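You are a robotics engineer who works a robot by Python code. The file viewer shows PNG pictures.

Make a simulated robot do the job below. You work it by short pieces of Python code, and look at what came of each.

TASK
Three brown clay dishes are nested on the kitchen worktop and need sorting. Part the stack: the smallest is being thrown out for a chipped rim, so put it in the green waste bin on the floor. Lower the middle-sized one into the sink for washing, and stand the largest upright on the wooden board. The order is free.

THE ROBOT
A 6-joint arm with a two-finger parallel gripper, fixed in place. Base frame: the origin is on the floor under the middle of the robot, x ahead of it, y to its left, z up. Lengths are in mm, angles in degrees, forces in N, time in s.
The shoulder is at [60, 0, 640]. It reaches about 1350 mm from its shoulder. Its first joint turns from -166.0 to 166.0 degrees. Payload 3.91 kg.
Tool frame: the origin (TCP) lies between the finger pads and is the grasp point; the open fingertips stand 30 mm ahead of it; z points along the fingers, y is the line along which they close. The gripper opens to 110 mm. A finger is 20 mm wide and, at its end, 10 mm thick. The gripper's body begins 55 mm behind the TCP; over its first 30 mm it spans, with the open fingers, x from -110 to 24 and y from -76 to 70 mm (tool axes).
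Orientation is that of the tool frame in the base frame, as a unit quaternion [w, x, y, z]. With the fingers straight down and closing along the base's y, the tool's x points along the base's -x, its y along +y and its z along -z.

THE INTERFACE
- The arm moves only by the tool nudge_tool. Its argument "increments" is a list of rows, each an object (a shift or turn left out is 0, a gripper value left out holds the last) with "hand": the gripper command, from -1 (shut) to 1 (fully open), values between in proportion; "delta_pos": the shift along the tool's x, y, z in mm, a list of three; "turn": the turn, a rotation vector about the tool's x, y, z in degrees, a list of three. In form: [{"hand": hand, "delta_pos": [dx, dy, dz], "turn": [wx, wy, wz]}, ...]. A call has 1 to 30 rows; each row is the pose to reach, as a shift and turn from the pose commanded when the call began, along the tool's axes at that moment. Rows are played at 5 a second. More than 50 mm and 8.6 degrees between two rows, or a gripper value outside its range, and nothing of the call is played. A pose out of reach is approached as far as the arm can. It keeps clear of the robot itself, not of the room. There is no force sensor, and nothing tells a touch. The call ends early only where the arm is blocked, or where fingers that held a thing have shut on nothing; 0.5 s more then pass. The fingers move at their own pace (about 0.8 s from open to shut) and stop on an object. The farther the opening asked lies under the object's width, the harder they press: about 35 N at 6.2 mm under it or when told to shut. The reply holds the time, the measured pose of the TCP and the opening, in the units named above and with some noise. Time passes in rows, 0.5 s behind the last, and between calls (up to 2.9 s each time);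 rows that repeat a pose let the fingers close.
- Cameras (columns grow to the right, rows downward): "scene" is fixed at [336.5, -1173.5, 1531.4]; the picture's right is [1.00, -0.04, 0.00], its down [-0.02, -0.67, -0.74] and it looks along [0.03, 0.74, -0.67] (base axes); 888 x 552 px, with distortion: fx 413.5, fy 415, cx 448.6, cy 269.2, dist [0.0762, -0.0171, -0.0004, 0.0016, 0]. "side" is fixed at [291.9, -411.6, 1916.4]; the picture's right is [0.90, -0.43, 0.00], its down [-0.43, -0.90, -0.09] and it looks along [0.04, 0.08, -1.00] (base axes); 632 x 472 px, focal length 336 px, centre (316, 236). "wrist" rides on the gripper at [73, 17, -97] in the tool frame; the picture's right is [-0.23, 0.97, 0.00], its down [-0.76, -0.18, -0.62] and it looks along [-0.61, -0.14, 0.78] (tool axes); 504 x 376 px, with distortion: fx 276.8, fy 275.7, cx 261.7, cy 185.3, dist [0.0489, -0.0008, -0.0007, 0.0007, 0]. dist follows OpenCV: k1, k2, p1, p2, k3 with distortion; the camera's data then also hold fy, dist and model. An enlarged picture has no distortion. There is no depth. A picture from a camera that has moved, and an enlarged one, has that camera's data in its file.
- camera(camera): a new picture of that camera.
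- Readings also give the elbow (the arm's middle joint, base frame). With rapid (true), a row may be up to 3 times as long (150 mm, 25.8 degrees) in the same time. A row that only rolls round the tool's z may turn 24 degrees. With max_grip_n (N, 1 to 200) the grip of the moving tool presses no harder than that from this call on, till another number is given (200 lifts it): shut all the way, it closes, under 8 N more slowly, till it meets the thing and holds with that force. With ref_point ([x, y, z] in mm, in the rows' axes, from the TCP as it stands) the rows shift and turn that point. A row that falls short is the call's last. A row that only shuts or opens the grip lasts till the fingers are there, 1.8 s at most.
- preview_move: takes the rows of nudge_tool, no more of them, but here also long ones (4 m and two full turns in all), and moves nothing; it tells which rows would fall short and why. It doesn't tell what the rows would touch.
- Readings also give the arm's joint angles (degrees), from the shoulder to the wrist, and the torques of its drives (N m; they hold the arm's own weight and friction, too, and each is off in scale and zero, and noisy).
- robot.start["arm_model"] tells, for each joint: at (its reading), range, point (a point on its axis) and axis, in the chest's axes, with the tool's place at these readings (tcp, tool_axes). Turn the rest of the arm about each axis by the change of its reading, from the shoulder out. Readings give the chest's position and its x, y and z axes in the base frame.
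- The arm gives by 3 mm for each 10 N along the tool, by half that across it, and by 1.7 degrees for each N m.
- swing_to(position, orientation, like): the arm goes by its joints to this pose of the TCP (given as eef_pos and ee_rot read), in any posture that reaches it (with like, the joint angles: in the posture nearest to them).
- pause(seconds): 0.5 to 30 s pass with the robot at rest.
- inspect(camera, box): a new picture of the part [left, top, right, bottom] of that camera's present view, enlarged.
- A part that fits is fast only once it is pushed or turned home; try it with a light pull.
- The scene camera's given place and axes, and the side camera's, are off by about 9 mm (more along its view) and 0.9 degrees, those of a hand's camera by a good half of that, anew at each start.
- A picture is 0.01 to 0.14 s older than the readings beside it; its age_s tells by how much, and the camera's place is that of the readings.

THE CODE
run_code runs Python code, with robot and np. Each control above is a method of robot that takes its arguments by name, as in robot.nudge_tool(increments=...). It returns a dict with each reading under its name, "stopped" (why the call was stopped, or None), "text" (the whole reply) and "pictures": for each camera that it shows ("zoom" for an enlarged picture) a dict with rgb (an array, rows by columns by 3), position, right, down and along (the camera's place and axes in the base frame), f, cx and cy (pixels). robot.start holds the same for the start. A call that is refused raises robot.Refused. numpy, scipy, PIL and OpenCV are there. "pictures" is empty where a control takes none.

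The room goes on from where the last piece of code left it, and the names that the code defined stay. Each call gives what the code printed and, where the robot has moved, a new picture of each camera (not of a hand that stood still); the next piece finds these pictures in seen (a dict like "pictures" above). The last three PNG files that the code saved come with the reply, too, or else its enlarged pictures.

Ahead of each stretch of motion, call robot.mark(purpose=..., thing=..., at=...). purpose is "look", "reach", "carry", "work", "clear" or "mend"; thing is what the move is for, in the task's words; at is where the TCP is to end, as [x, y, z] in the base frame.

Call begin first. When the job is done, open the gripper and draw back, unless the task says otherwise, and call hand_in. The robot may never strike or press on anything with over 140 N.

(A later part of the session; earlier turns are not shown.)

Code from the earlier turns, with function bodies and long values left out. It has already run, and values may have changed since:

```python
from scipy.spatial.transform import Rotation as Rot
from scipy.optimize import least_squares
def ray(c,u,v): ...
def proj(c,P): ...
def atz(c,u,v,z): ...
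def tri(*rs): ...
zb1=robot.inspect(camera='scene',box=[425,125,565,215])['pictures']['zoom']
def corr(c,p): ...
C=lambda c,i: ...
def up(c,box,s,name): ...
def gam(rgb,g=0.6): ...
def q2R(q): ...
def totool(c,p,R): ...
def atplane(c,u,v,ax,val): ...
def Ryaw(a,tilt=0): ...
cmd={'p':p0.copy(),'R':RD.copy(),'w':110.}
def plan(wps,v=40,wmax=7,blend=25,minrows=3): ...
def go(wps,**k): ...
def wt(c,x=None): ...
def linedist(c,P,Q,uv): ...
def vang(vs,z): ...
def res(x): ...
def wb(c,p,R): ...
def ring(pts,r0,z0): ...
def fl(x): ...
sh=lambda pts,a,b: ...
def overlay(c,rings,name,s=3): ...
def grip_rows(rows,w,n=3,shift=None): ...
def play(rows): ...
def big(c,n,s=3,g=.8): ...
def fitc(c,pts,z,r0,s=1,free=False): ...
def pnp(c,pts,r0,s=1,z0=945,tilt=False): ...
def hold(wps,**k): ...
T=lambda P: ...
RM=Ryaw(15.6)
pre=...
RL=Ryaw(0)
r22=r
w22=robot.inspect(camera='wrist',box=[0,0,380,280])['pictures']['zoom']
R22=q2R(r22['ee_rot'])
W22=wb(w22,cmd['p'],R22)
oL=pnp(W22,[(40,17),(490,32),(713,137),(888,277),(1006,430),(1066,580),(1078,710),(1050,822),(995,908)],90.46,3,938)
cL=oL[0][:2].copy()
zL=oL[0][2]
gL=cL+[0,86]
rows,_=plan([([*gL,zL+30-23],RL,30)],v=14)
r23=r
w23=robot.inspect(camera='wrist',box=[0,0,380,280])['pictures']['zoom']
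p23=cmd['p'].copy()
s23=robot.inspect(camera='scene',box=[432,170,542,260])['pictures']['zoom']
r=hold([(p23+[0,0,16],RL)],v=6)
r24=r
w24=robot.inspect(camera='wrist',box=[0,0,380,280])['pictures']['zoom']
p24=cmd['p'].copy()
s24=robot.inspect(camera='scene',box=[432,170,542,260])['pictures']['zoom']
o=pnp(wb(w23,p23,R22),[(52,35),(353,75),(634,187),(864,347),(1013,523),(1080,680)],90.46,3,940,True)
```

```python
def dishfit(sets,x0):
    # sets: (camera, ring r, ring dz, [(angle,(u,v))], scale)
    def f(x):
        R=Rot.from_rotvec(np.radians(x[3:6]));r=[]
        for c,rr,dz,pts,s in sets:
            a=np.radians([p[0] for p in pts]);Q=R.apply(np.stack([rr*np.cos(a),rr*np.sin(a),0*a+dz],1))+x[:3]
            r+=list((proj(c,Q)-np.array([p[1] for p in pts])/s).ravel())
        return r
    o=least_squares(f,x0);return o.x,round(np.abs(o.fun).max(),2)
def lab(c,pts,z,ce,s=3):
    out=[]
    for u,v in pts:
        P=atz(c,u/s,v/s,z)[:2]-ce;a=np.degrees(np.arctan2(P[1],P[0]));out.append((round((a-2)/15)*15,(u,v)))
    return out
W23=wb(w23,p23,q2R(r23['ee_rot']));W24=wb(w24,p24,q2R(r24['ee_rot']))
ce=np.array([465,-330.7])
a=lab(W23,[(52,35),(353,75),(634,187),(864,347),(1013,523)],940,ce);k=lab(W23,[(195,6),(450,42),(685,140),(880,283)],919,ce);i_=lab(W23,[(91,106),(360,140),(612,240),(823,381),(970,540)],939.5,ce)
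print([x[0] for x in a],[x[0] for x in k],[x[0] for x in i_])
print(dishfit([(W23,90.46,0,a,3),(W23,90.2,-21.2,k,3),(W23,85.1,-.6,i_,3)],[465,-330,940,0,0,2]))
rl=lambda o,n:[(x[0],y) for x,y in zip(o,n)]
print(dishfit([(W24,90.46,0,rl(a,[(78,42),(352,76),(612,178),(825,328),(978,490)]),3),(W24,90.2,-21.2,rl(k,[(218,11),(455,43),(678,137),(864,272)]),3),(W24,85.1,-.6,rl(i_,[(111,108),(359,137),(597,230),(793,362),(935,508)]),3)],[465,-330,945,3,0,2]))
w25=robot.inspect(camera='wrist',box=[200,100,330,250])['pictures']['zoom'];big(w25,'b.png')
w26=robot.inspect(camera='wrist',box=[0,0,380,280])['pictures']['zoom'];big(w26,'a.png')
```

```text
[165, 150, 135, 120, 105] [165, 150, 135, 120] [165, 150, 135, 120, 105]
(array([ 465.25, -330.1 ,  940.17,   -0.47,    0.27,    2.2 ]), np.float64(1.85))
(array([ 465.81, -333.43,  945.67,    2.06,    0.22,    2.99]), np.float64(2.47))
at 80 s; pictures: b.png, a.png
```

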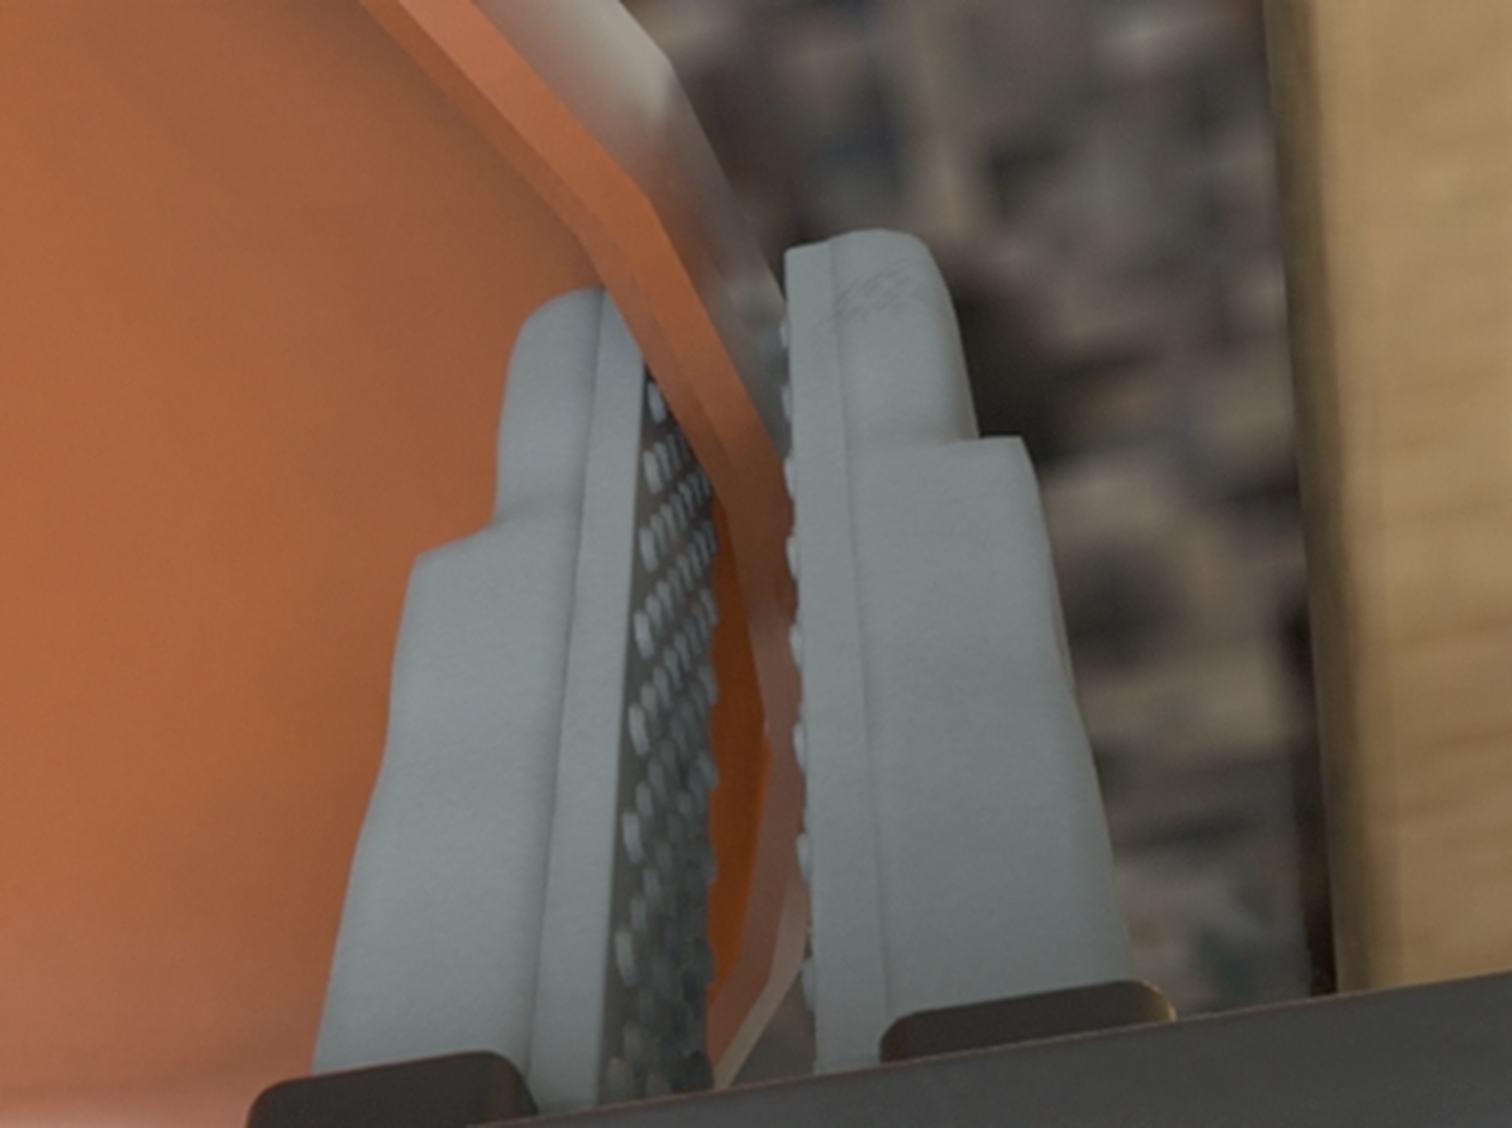

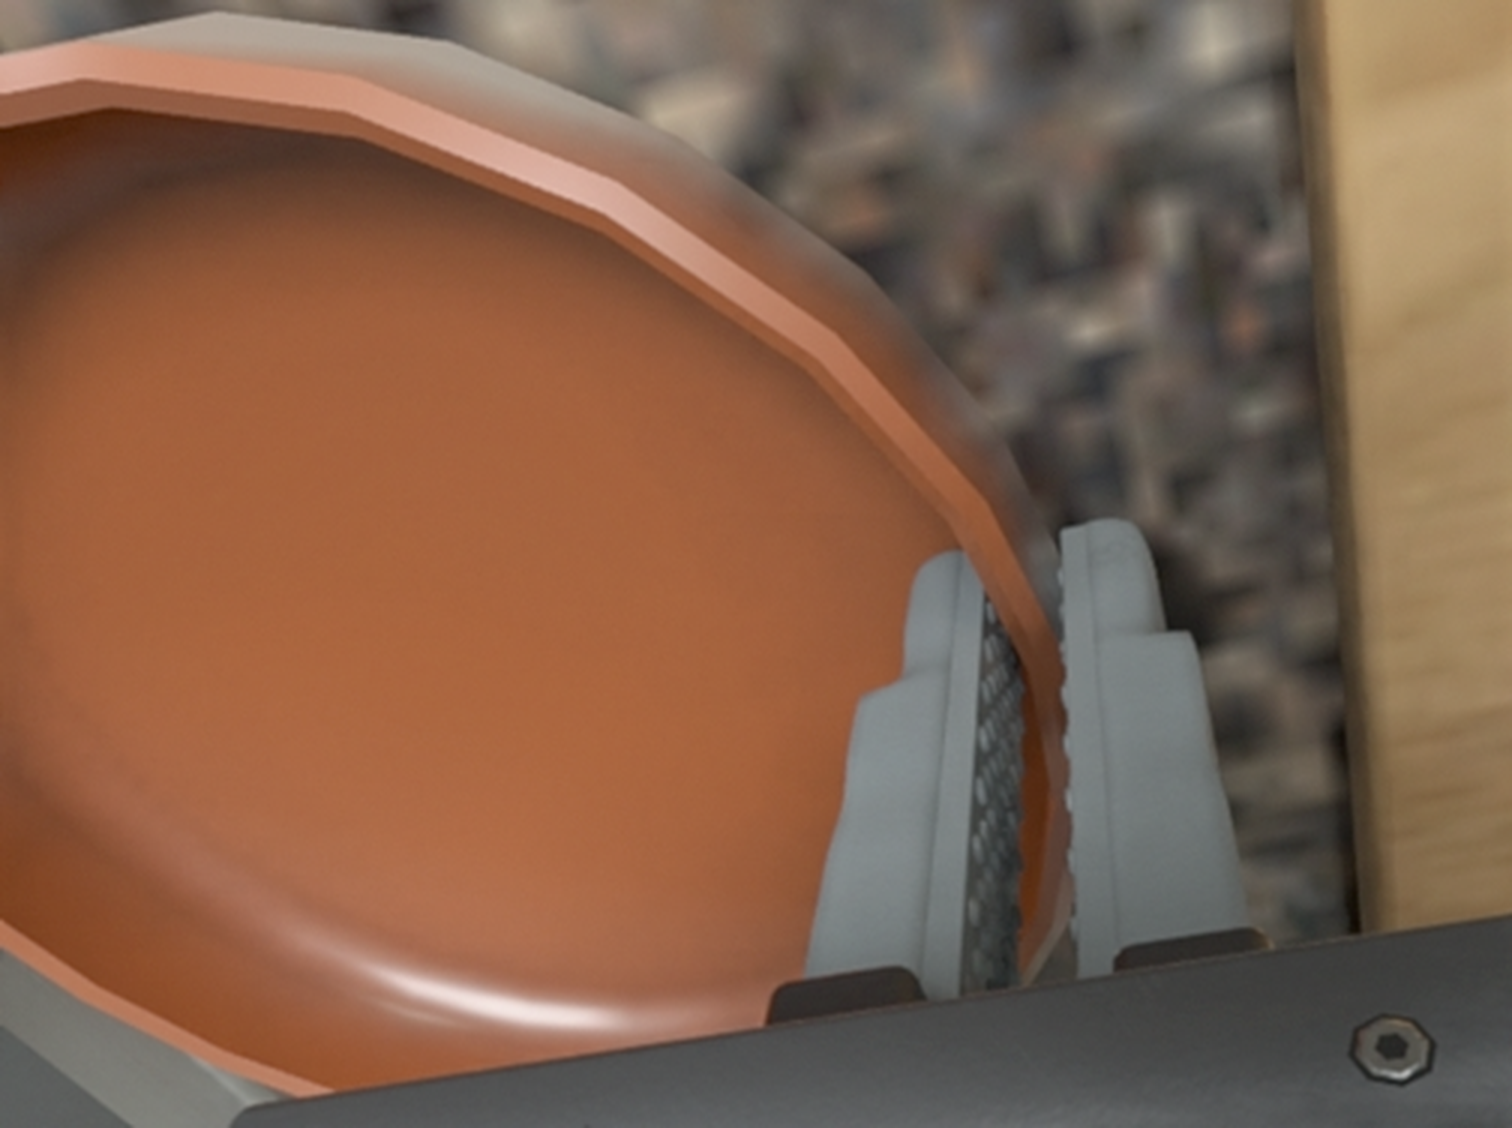

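```python
RL2=Rot.from_euler('x',-2.5,degrees=True).as_matrix()@RL
r=hold([(p24+[0,0,20],RL2)],v=7)
r27=r
w27=robot.inspect(camera='wrist',box=[0,0,380,280])['pictures']['zoom'];p27=cmd['p'].copy()
s27=robot.inspect(camera='scene',box=[432,170,542,260])['pictures']['zoom']
big(w27,'a.png');big(s27,'b.png',1)
```

```text
6 rows; stopped: None
time: 81.6
eef_pos: [462.4, -244.8, 984.0]
ee_rot: [0.0, -0.002, 1.0, -0.021]
grip_width: 8.5
joint angles: [30.4, -12.6, 0.0, 111.4, -2.1, 79.9, -30.3]
joint torques: [-2.21, -9.97, -2.35, -18.6, 0.01, -0.37, -0.17]
elbow: [-11.2, 42.0, 1227.9]
joints allow a turn about the tool's z of: [200.0, -140.0]
chest position: [62.2, -0.7, 639.4]
chest axes: [[1.0, 0.0, -0.0019], [0.0, 1.0, 0.0006], [0.0019, -0.0006, 1.0]]
cmd [ 462.06 -245.73  983.2 ] err [0.34 0.93 0.8 ] [0.09 0.   0.23]
at 82 s; pictures: scene, wrist, side, a.png, b.png
```

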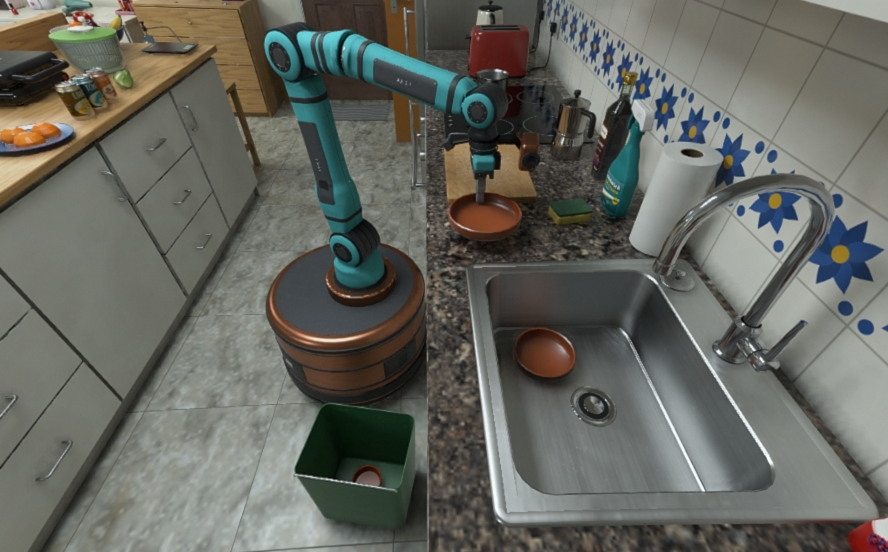

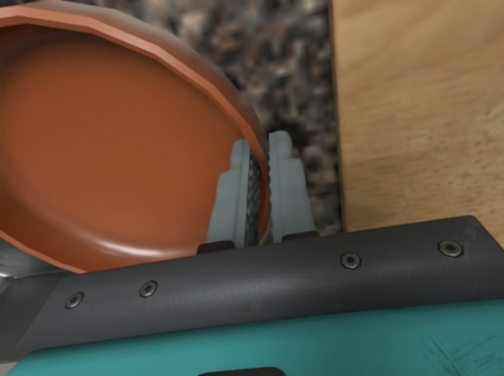

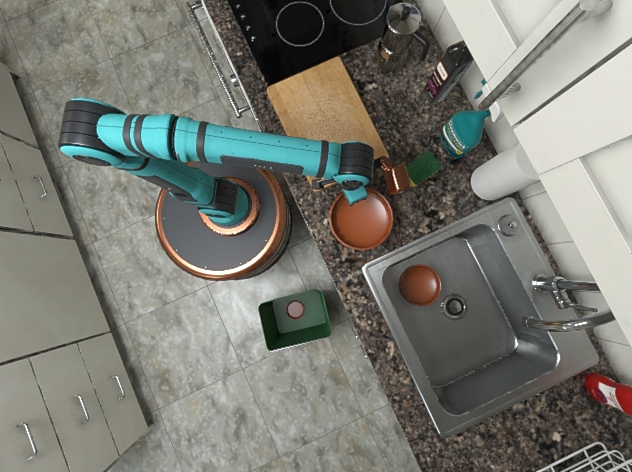

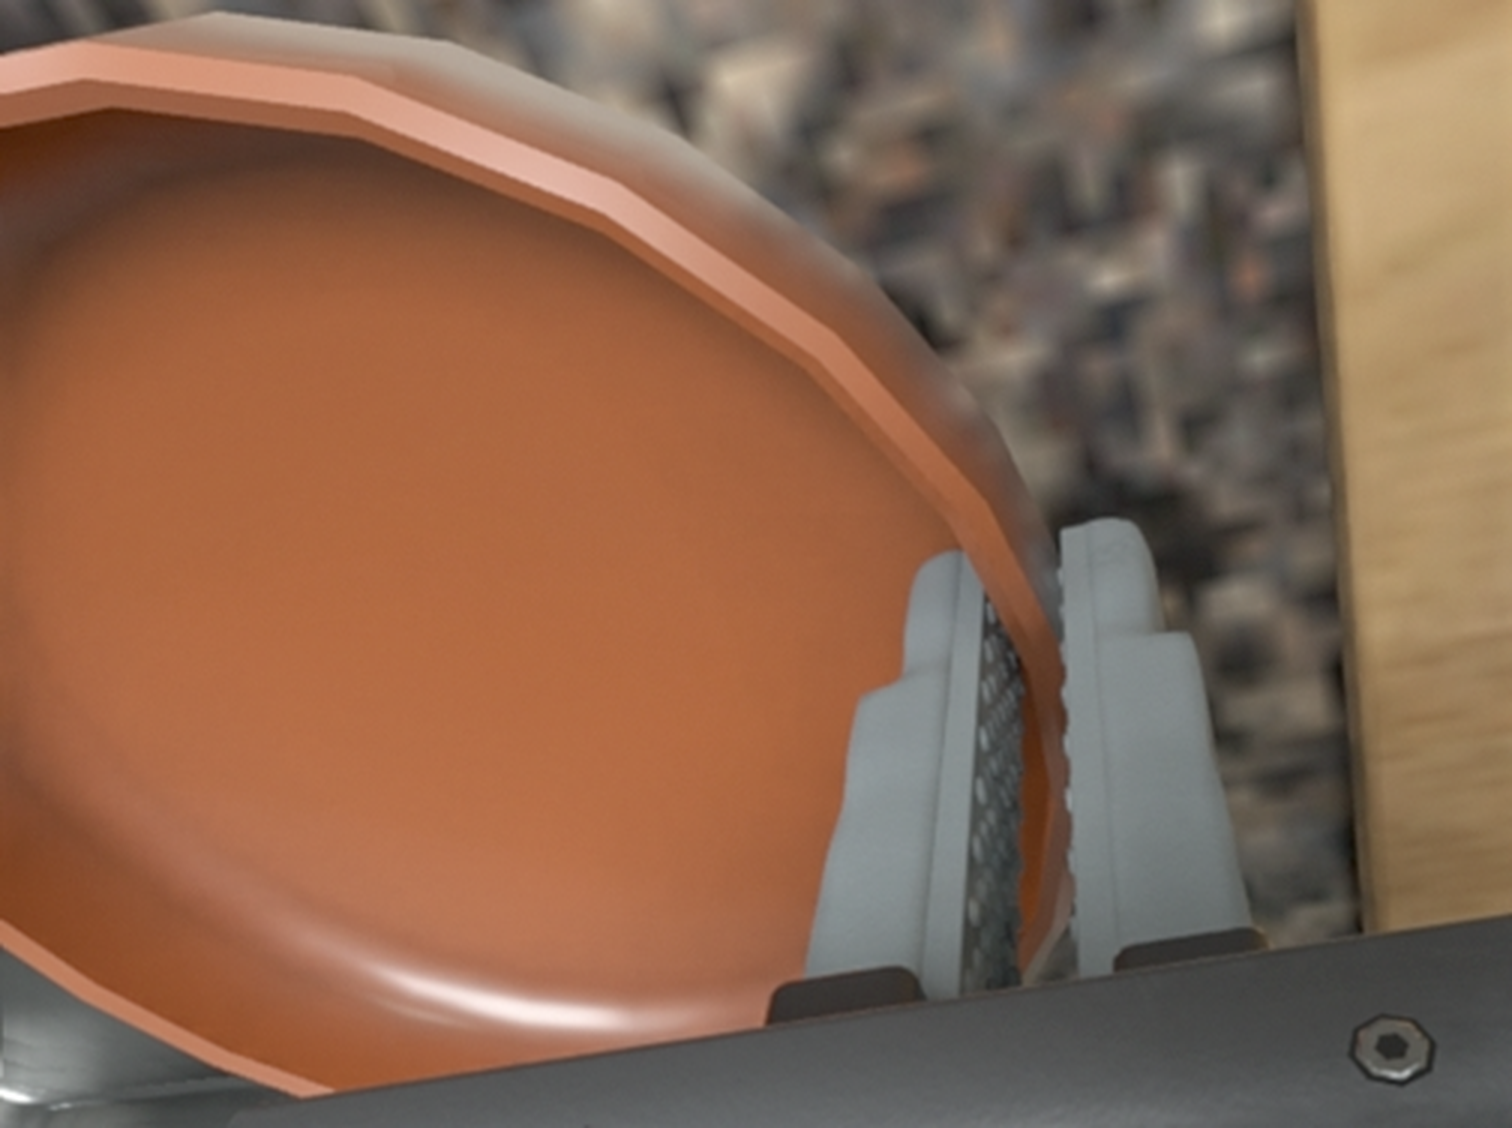

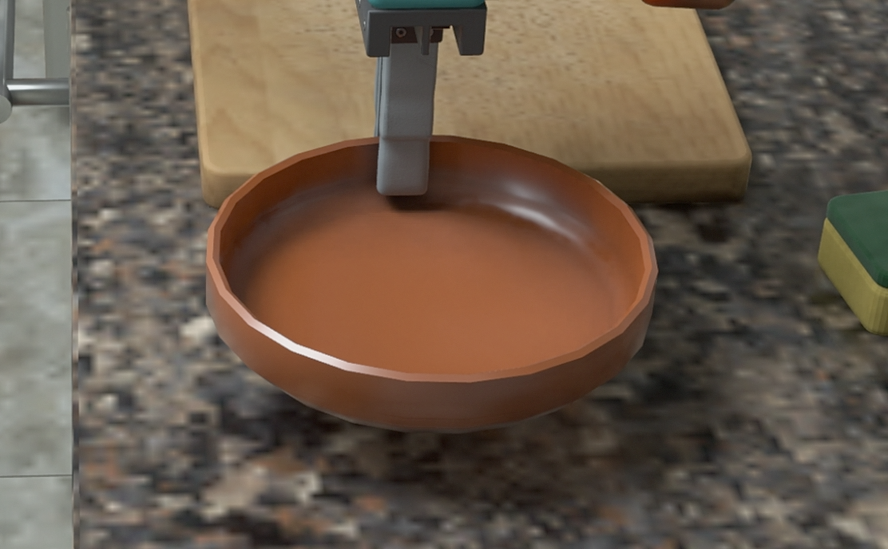

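```python
print('moka',atz(C(zb1,0),860,213,903),atz(C(zb1,0),779,160,903))
robot.mark(purpose='carry',thing='largest dish',at=[501,60,973])
r=hold([(p27+[2,18,12],RL2),([501,60,995],RL2),([501,60,973],RL2)],v=20,blend=9)
r28=r
s28=robot.inspect(camera='scene',box=[425,115,565,215])['pictures']['zoom']
d28=robot.inspect(camera='side',box=[235,45,425,200])['pictures']['zoom']
w28=robot.inspect(camera='wrist',box=[0,0,380,280])['pictures']['zoom']
```

```text
moka [764.57  53.71 903.  ] [735.34 116.68 903.  ]
20 rows; stopped: None
time: 85.8
eef_pos: [500.7, 61.2, 974.7]
ee_rot: [0.001, -0.004, 1.0, -0.024]
grip_width: 8.5
joint angles: [-9.2, -14.5, 0.0, 114.0, -2.7, 80.8, 9.4]
joint torques: [-3.32, -6.48, -1.56, -16.48, 0.44, 0.09, -0.12]
elbow: [-41.4, -16.8, 1228.4]
joints allow a turn about the tool's z of: [160.0, -180.0]
chest position: [62.2, -0.3, 639.4]
chest axes: [[1.0, 0.0, -0.0018], [0.0, 1.0, 0.0], [0.0018, 0.0, 1.0]]
cmd [501.  60. 973.] err [-0.3  1.2  1.7] [-0.25 -0.1   0.46]
at 86 s; pictures: scene, wrist, side, 114_zoom.png, 115_zoom.png, 116_zoom.png
```

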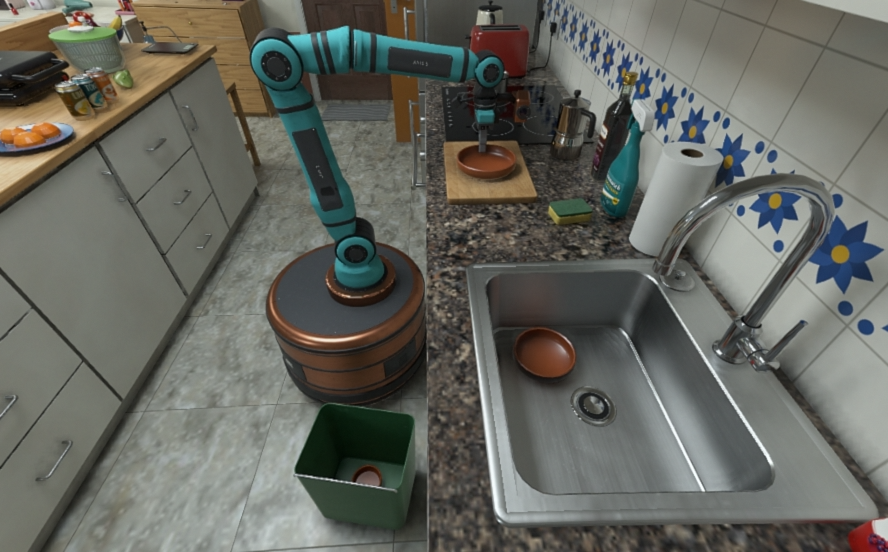

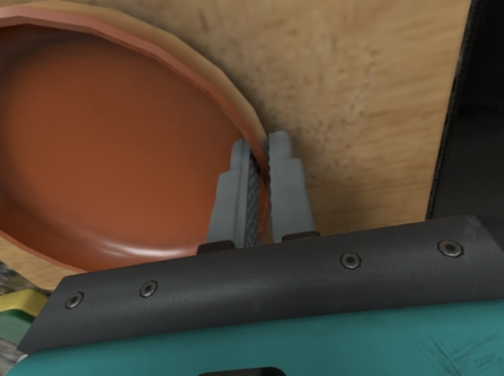

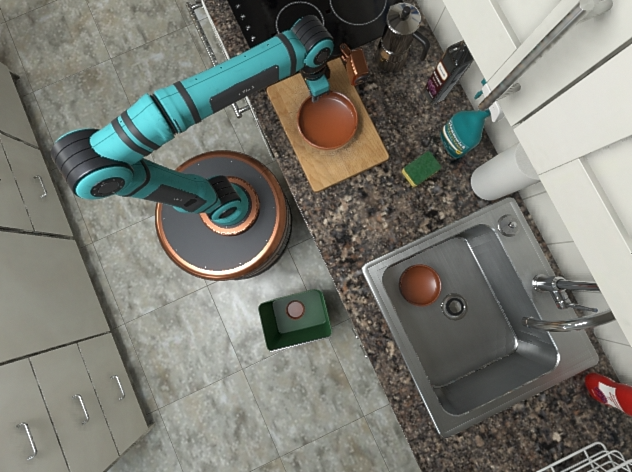

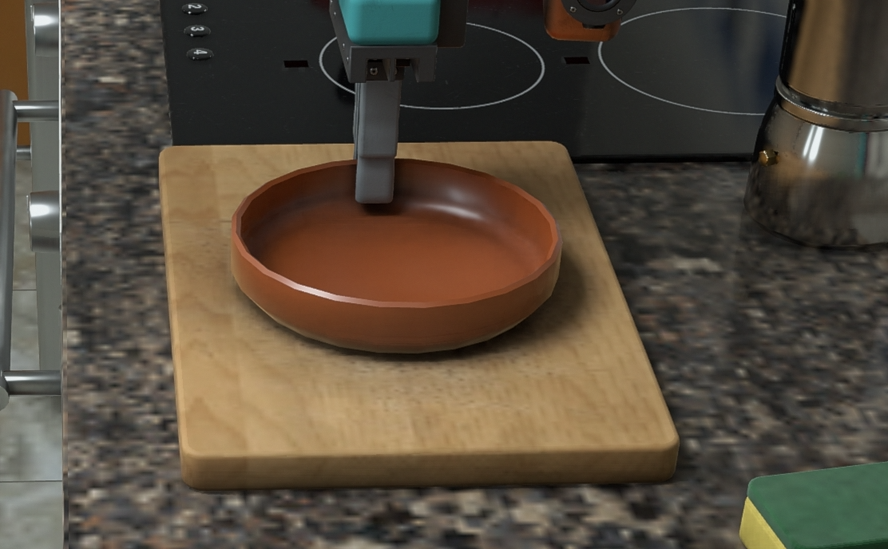

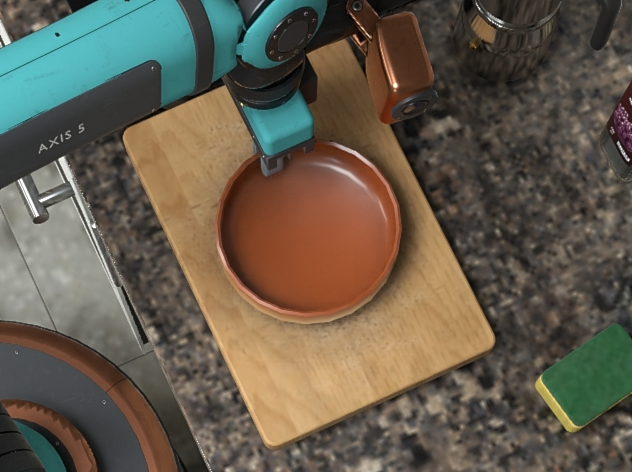

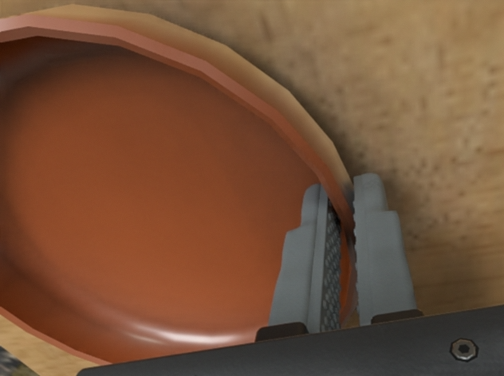

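```python
robot.mark(purpose='clear',thing='largest dish',at=[470,70,1130])
pre=[dict(hand=34/55-1,delta_pos=[0,0,0],turn=[0,0,0])]
cmd['w']=34
rows,_=plan([([501,60,1030],RL2,38),([470,70,1130],RL,110)],v=32,blend=10)
r=play(pre+rows)
e1=robot.inspect(camera='scene',box=[425,115,565,215])
e2=robot.inspect(camera='scene',box=[490,300,660,440])
e3=robot.inspect(camera='side',box=[245,275,345,365])
```

```text
10 rows; stopped: None
time: 88.6
eef_pos: [469.0, 70.2, 1132.0]
ee_rot: [-0.001, -0.003, 1.0, 0.001]
grip_width: 108.6
joint angles: [-9.8, -16.5, 0.0, 99.1, 0.1, 97.5, 9.5]
joint torques: [-2.25, -5.1, -1.13, -18.21, 0.39, -0.18, -0.17]
elbow: [-63.2, -22.1, 1222.0]
joints allow a turn about the tool's z of: [160.0, -180.0]
chest position: [62.0, -0.2, 639.4]
chest axes: [[1.0, 0.0, -0.0016], [0.0, 1.0, -0.0001], [0.0016, 0.0001, 1.0]]
cmd [ 470.   70. 1130.] err [-1.   0.2  2. ] [0.11 0.11 0.34]
at 89 s; pictures: scene, wrist, side, 119_zoom.png, 120_zoom.png, 121_zoom.png
```

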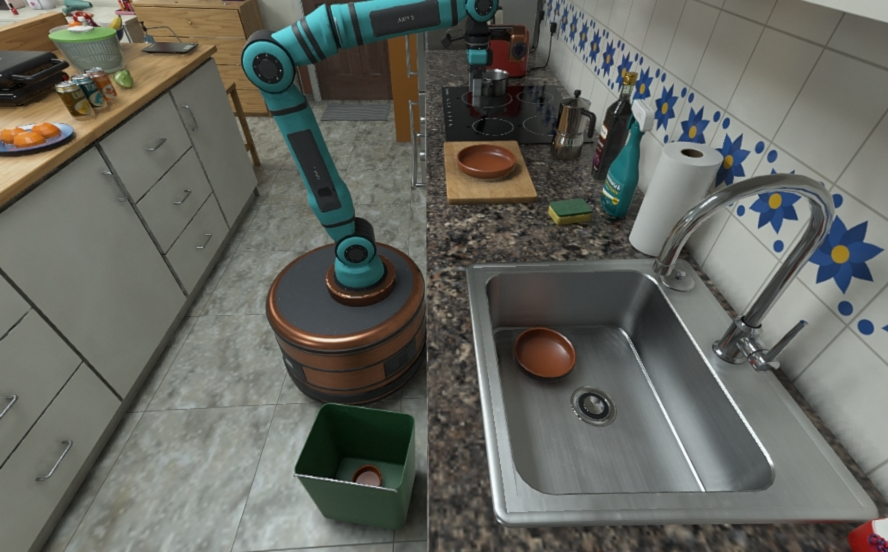

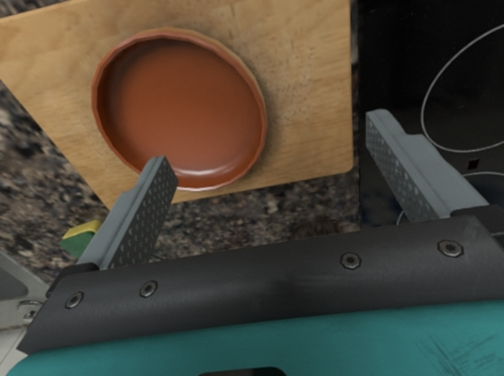

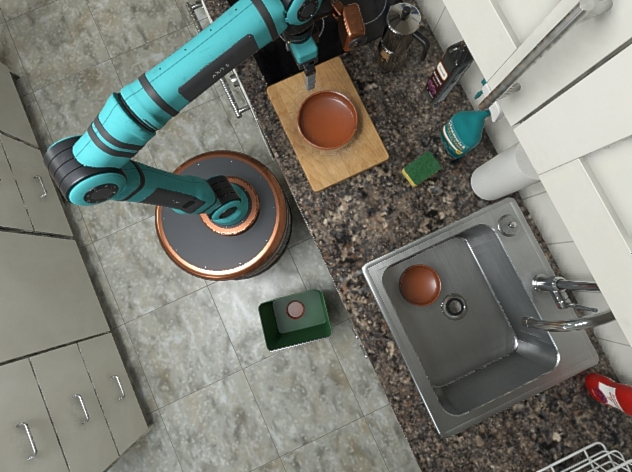

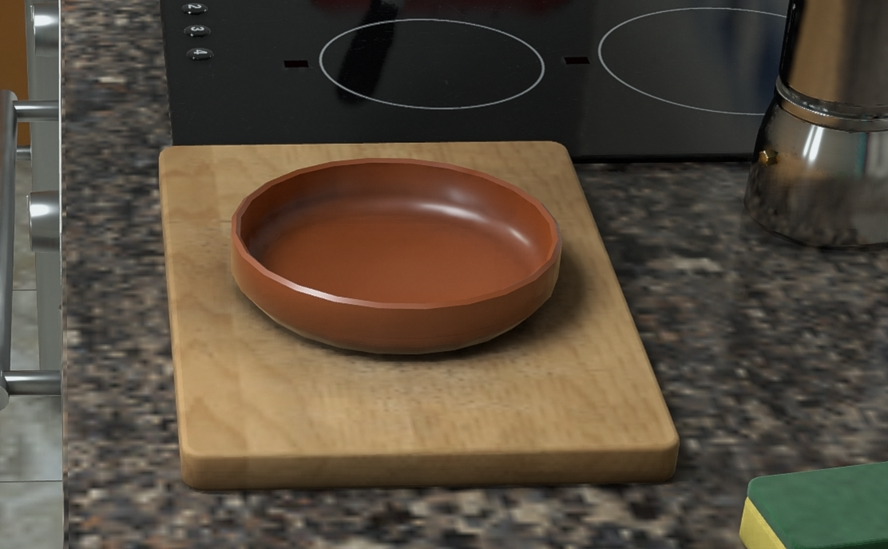

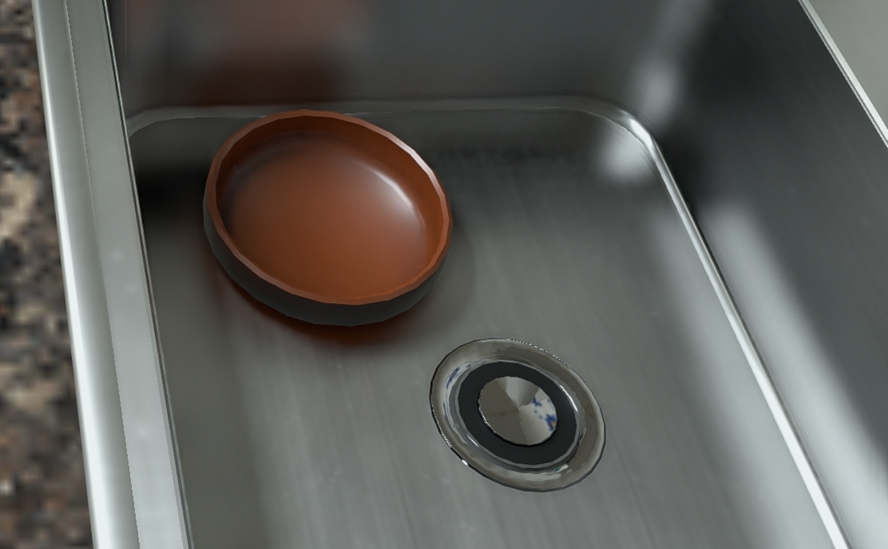

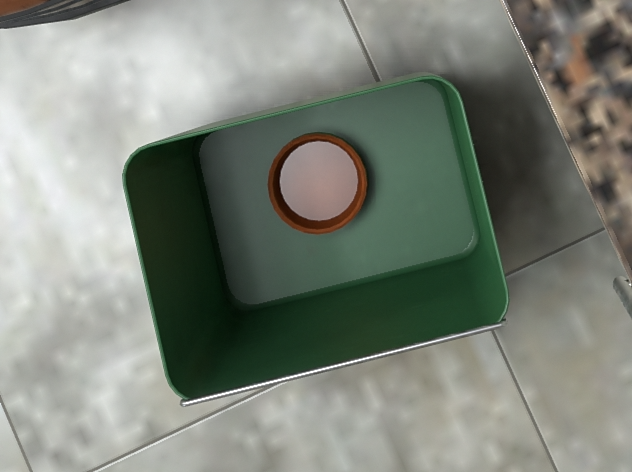

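Request:
hand_in()

```text
Handed in.
```

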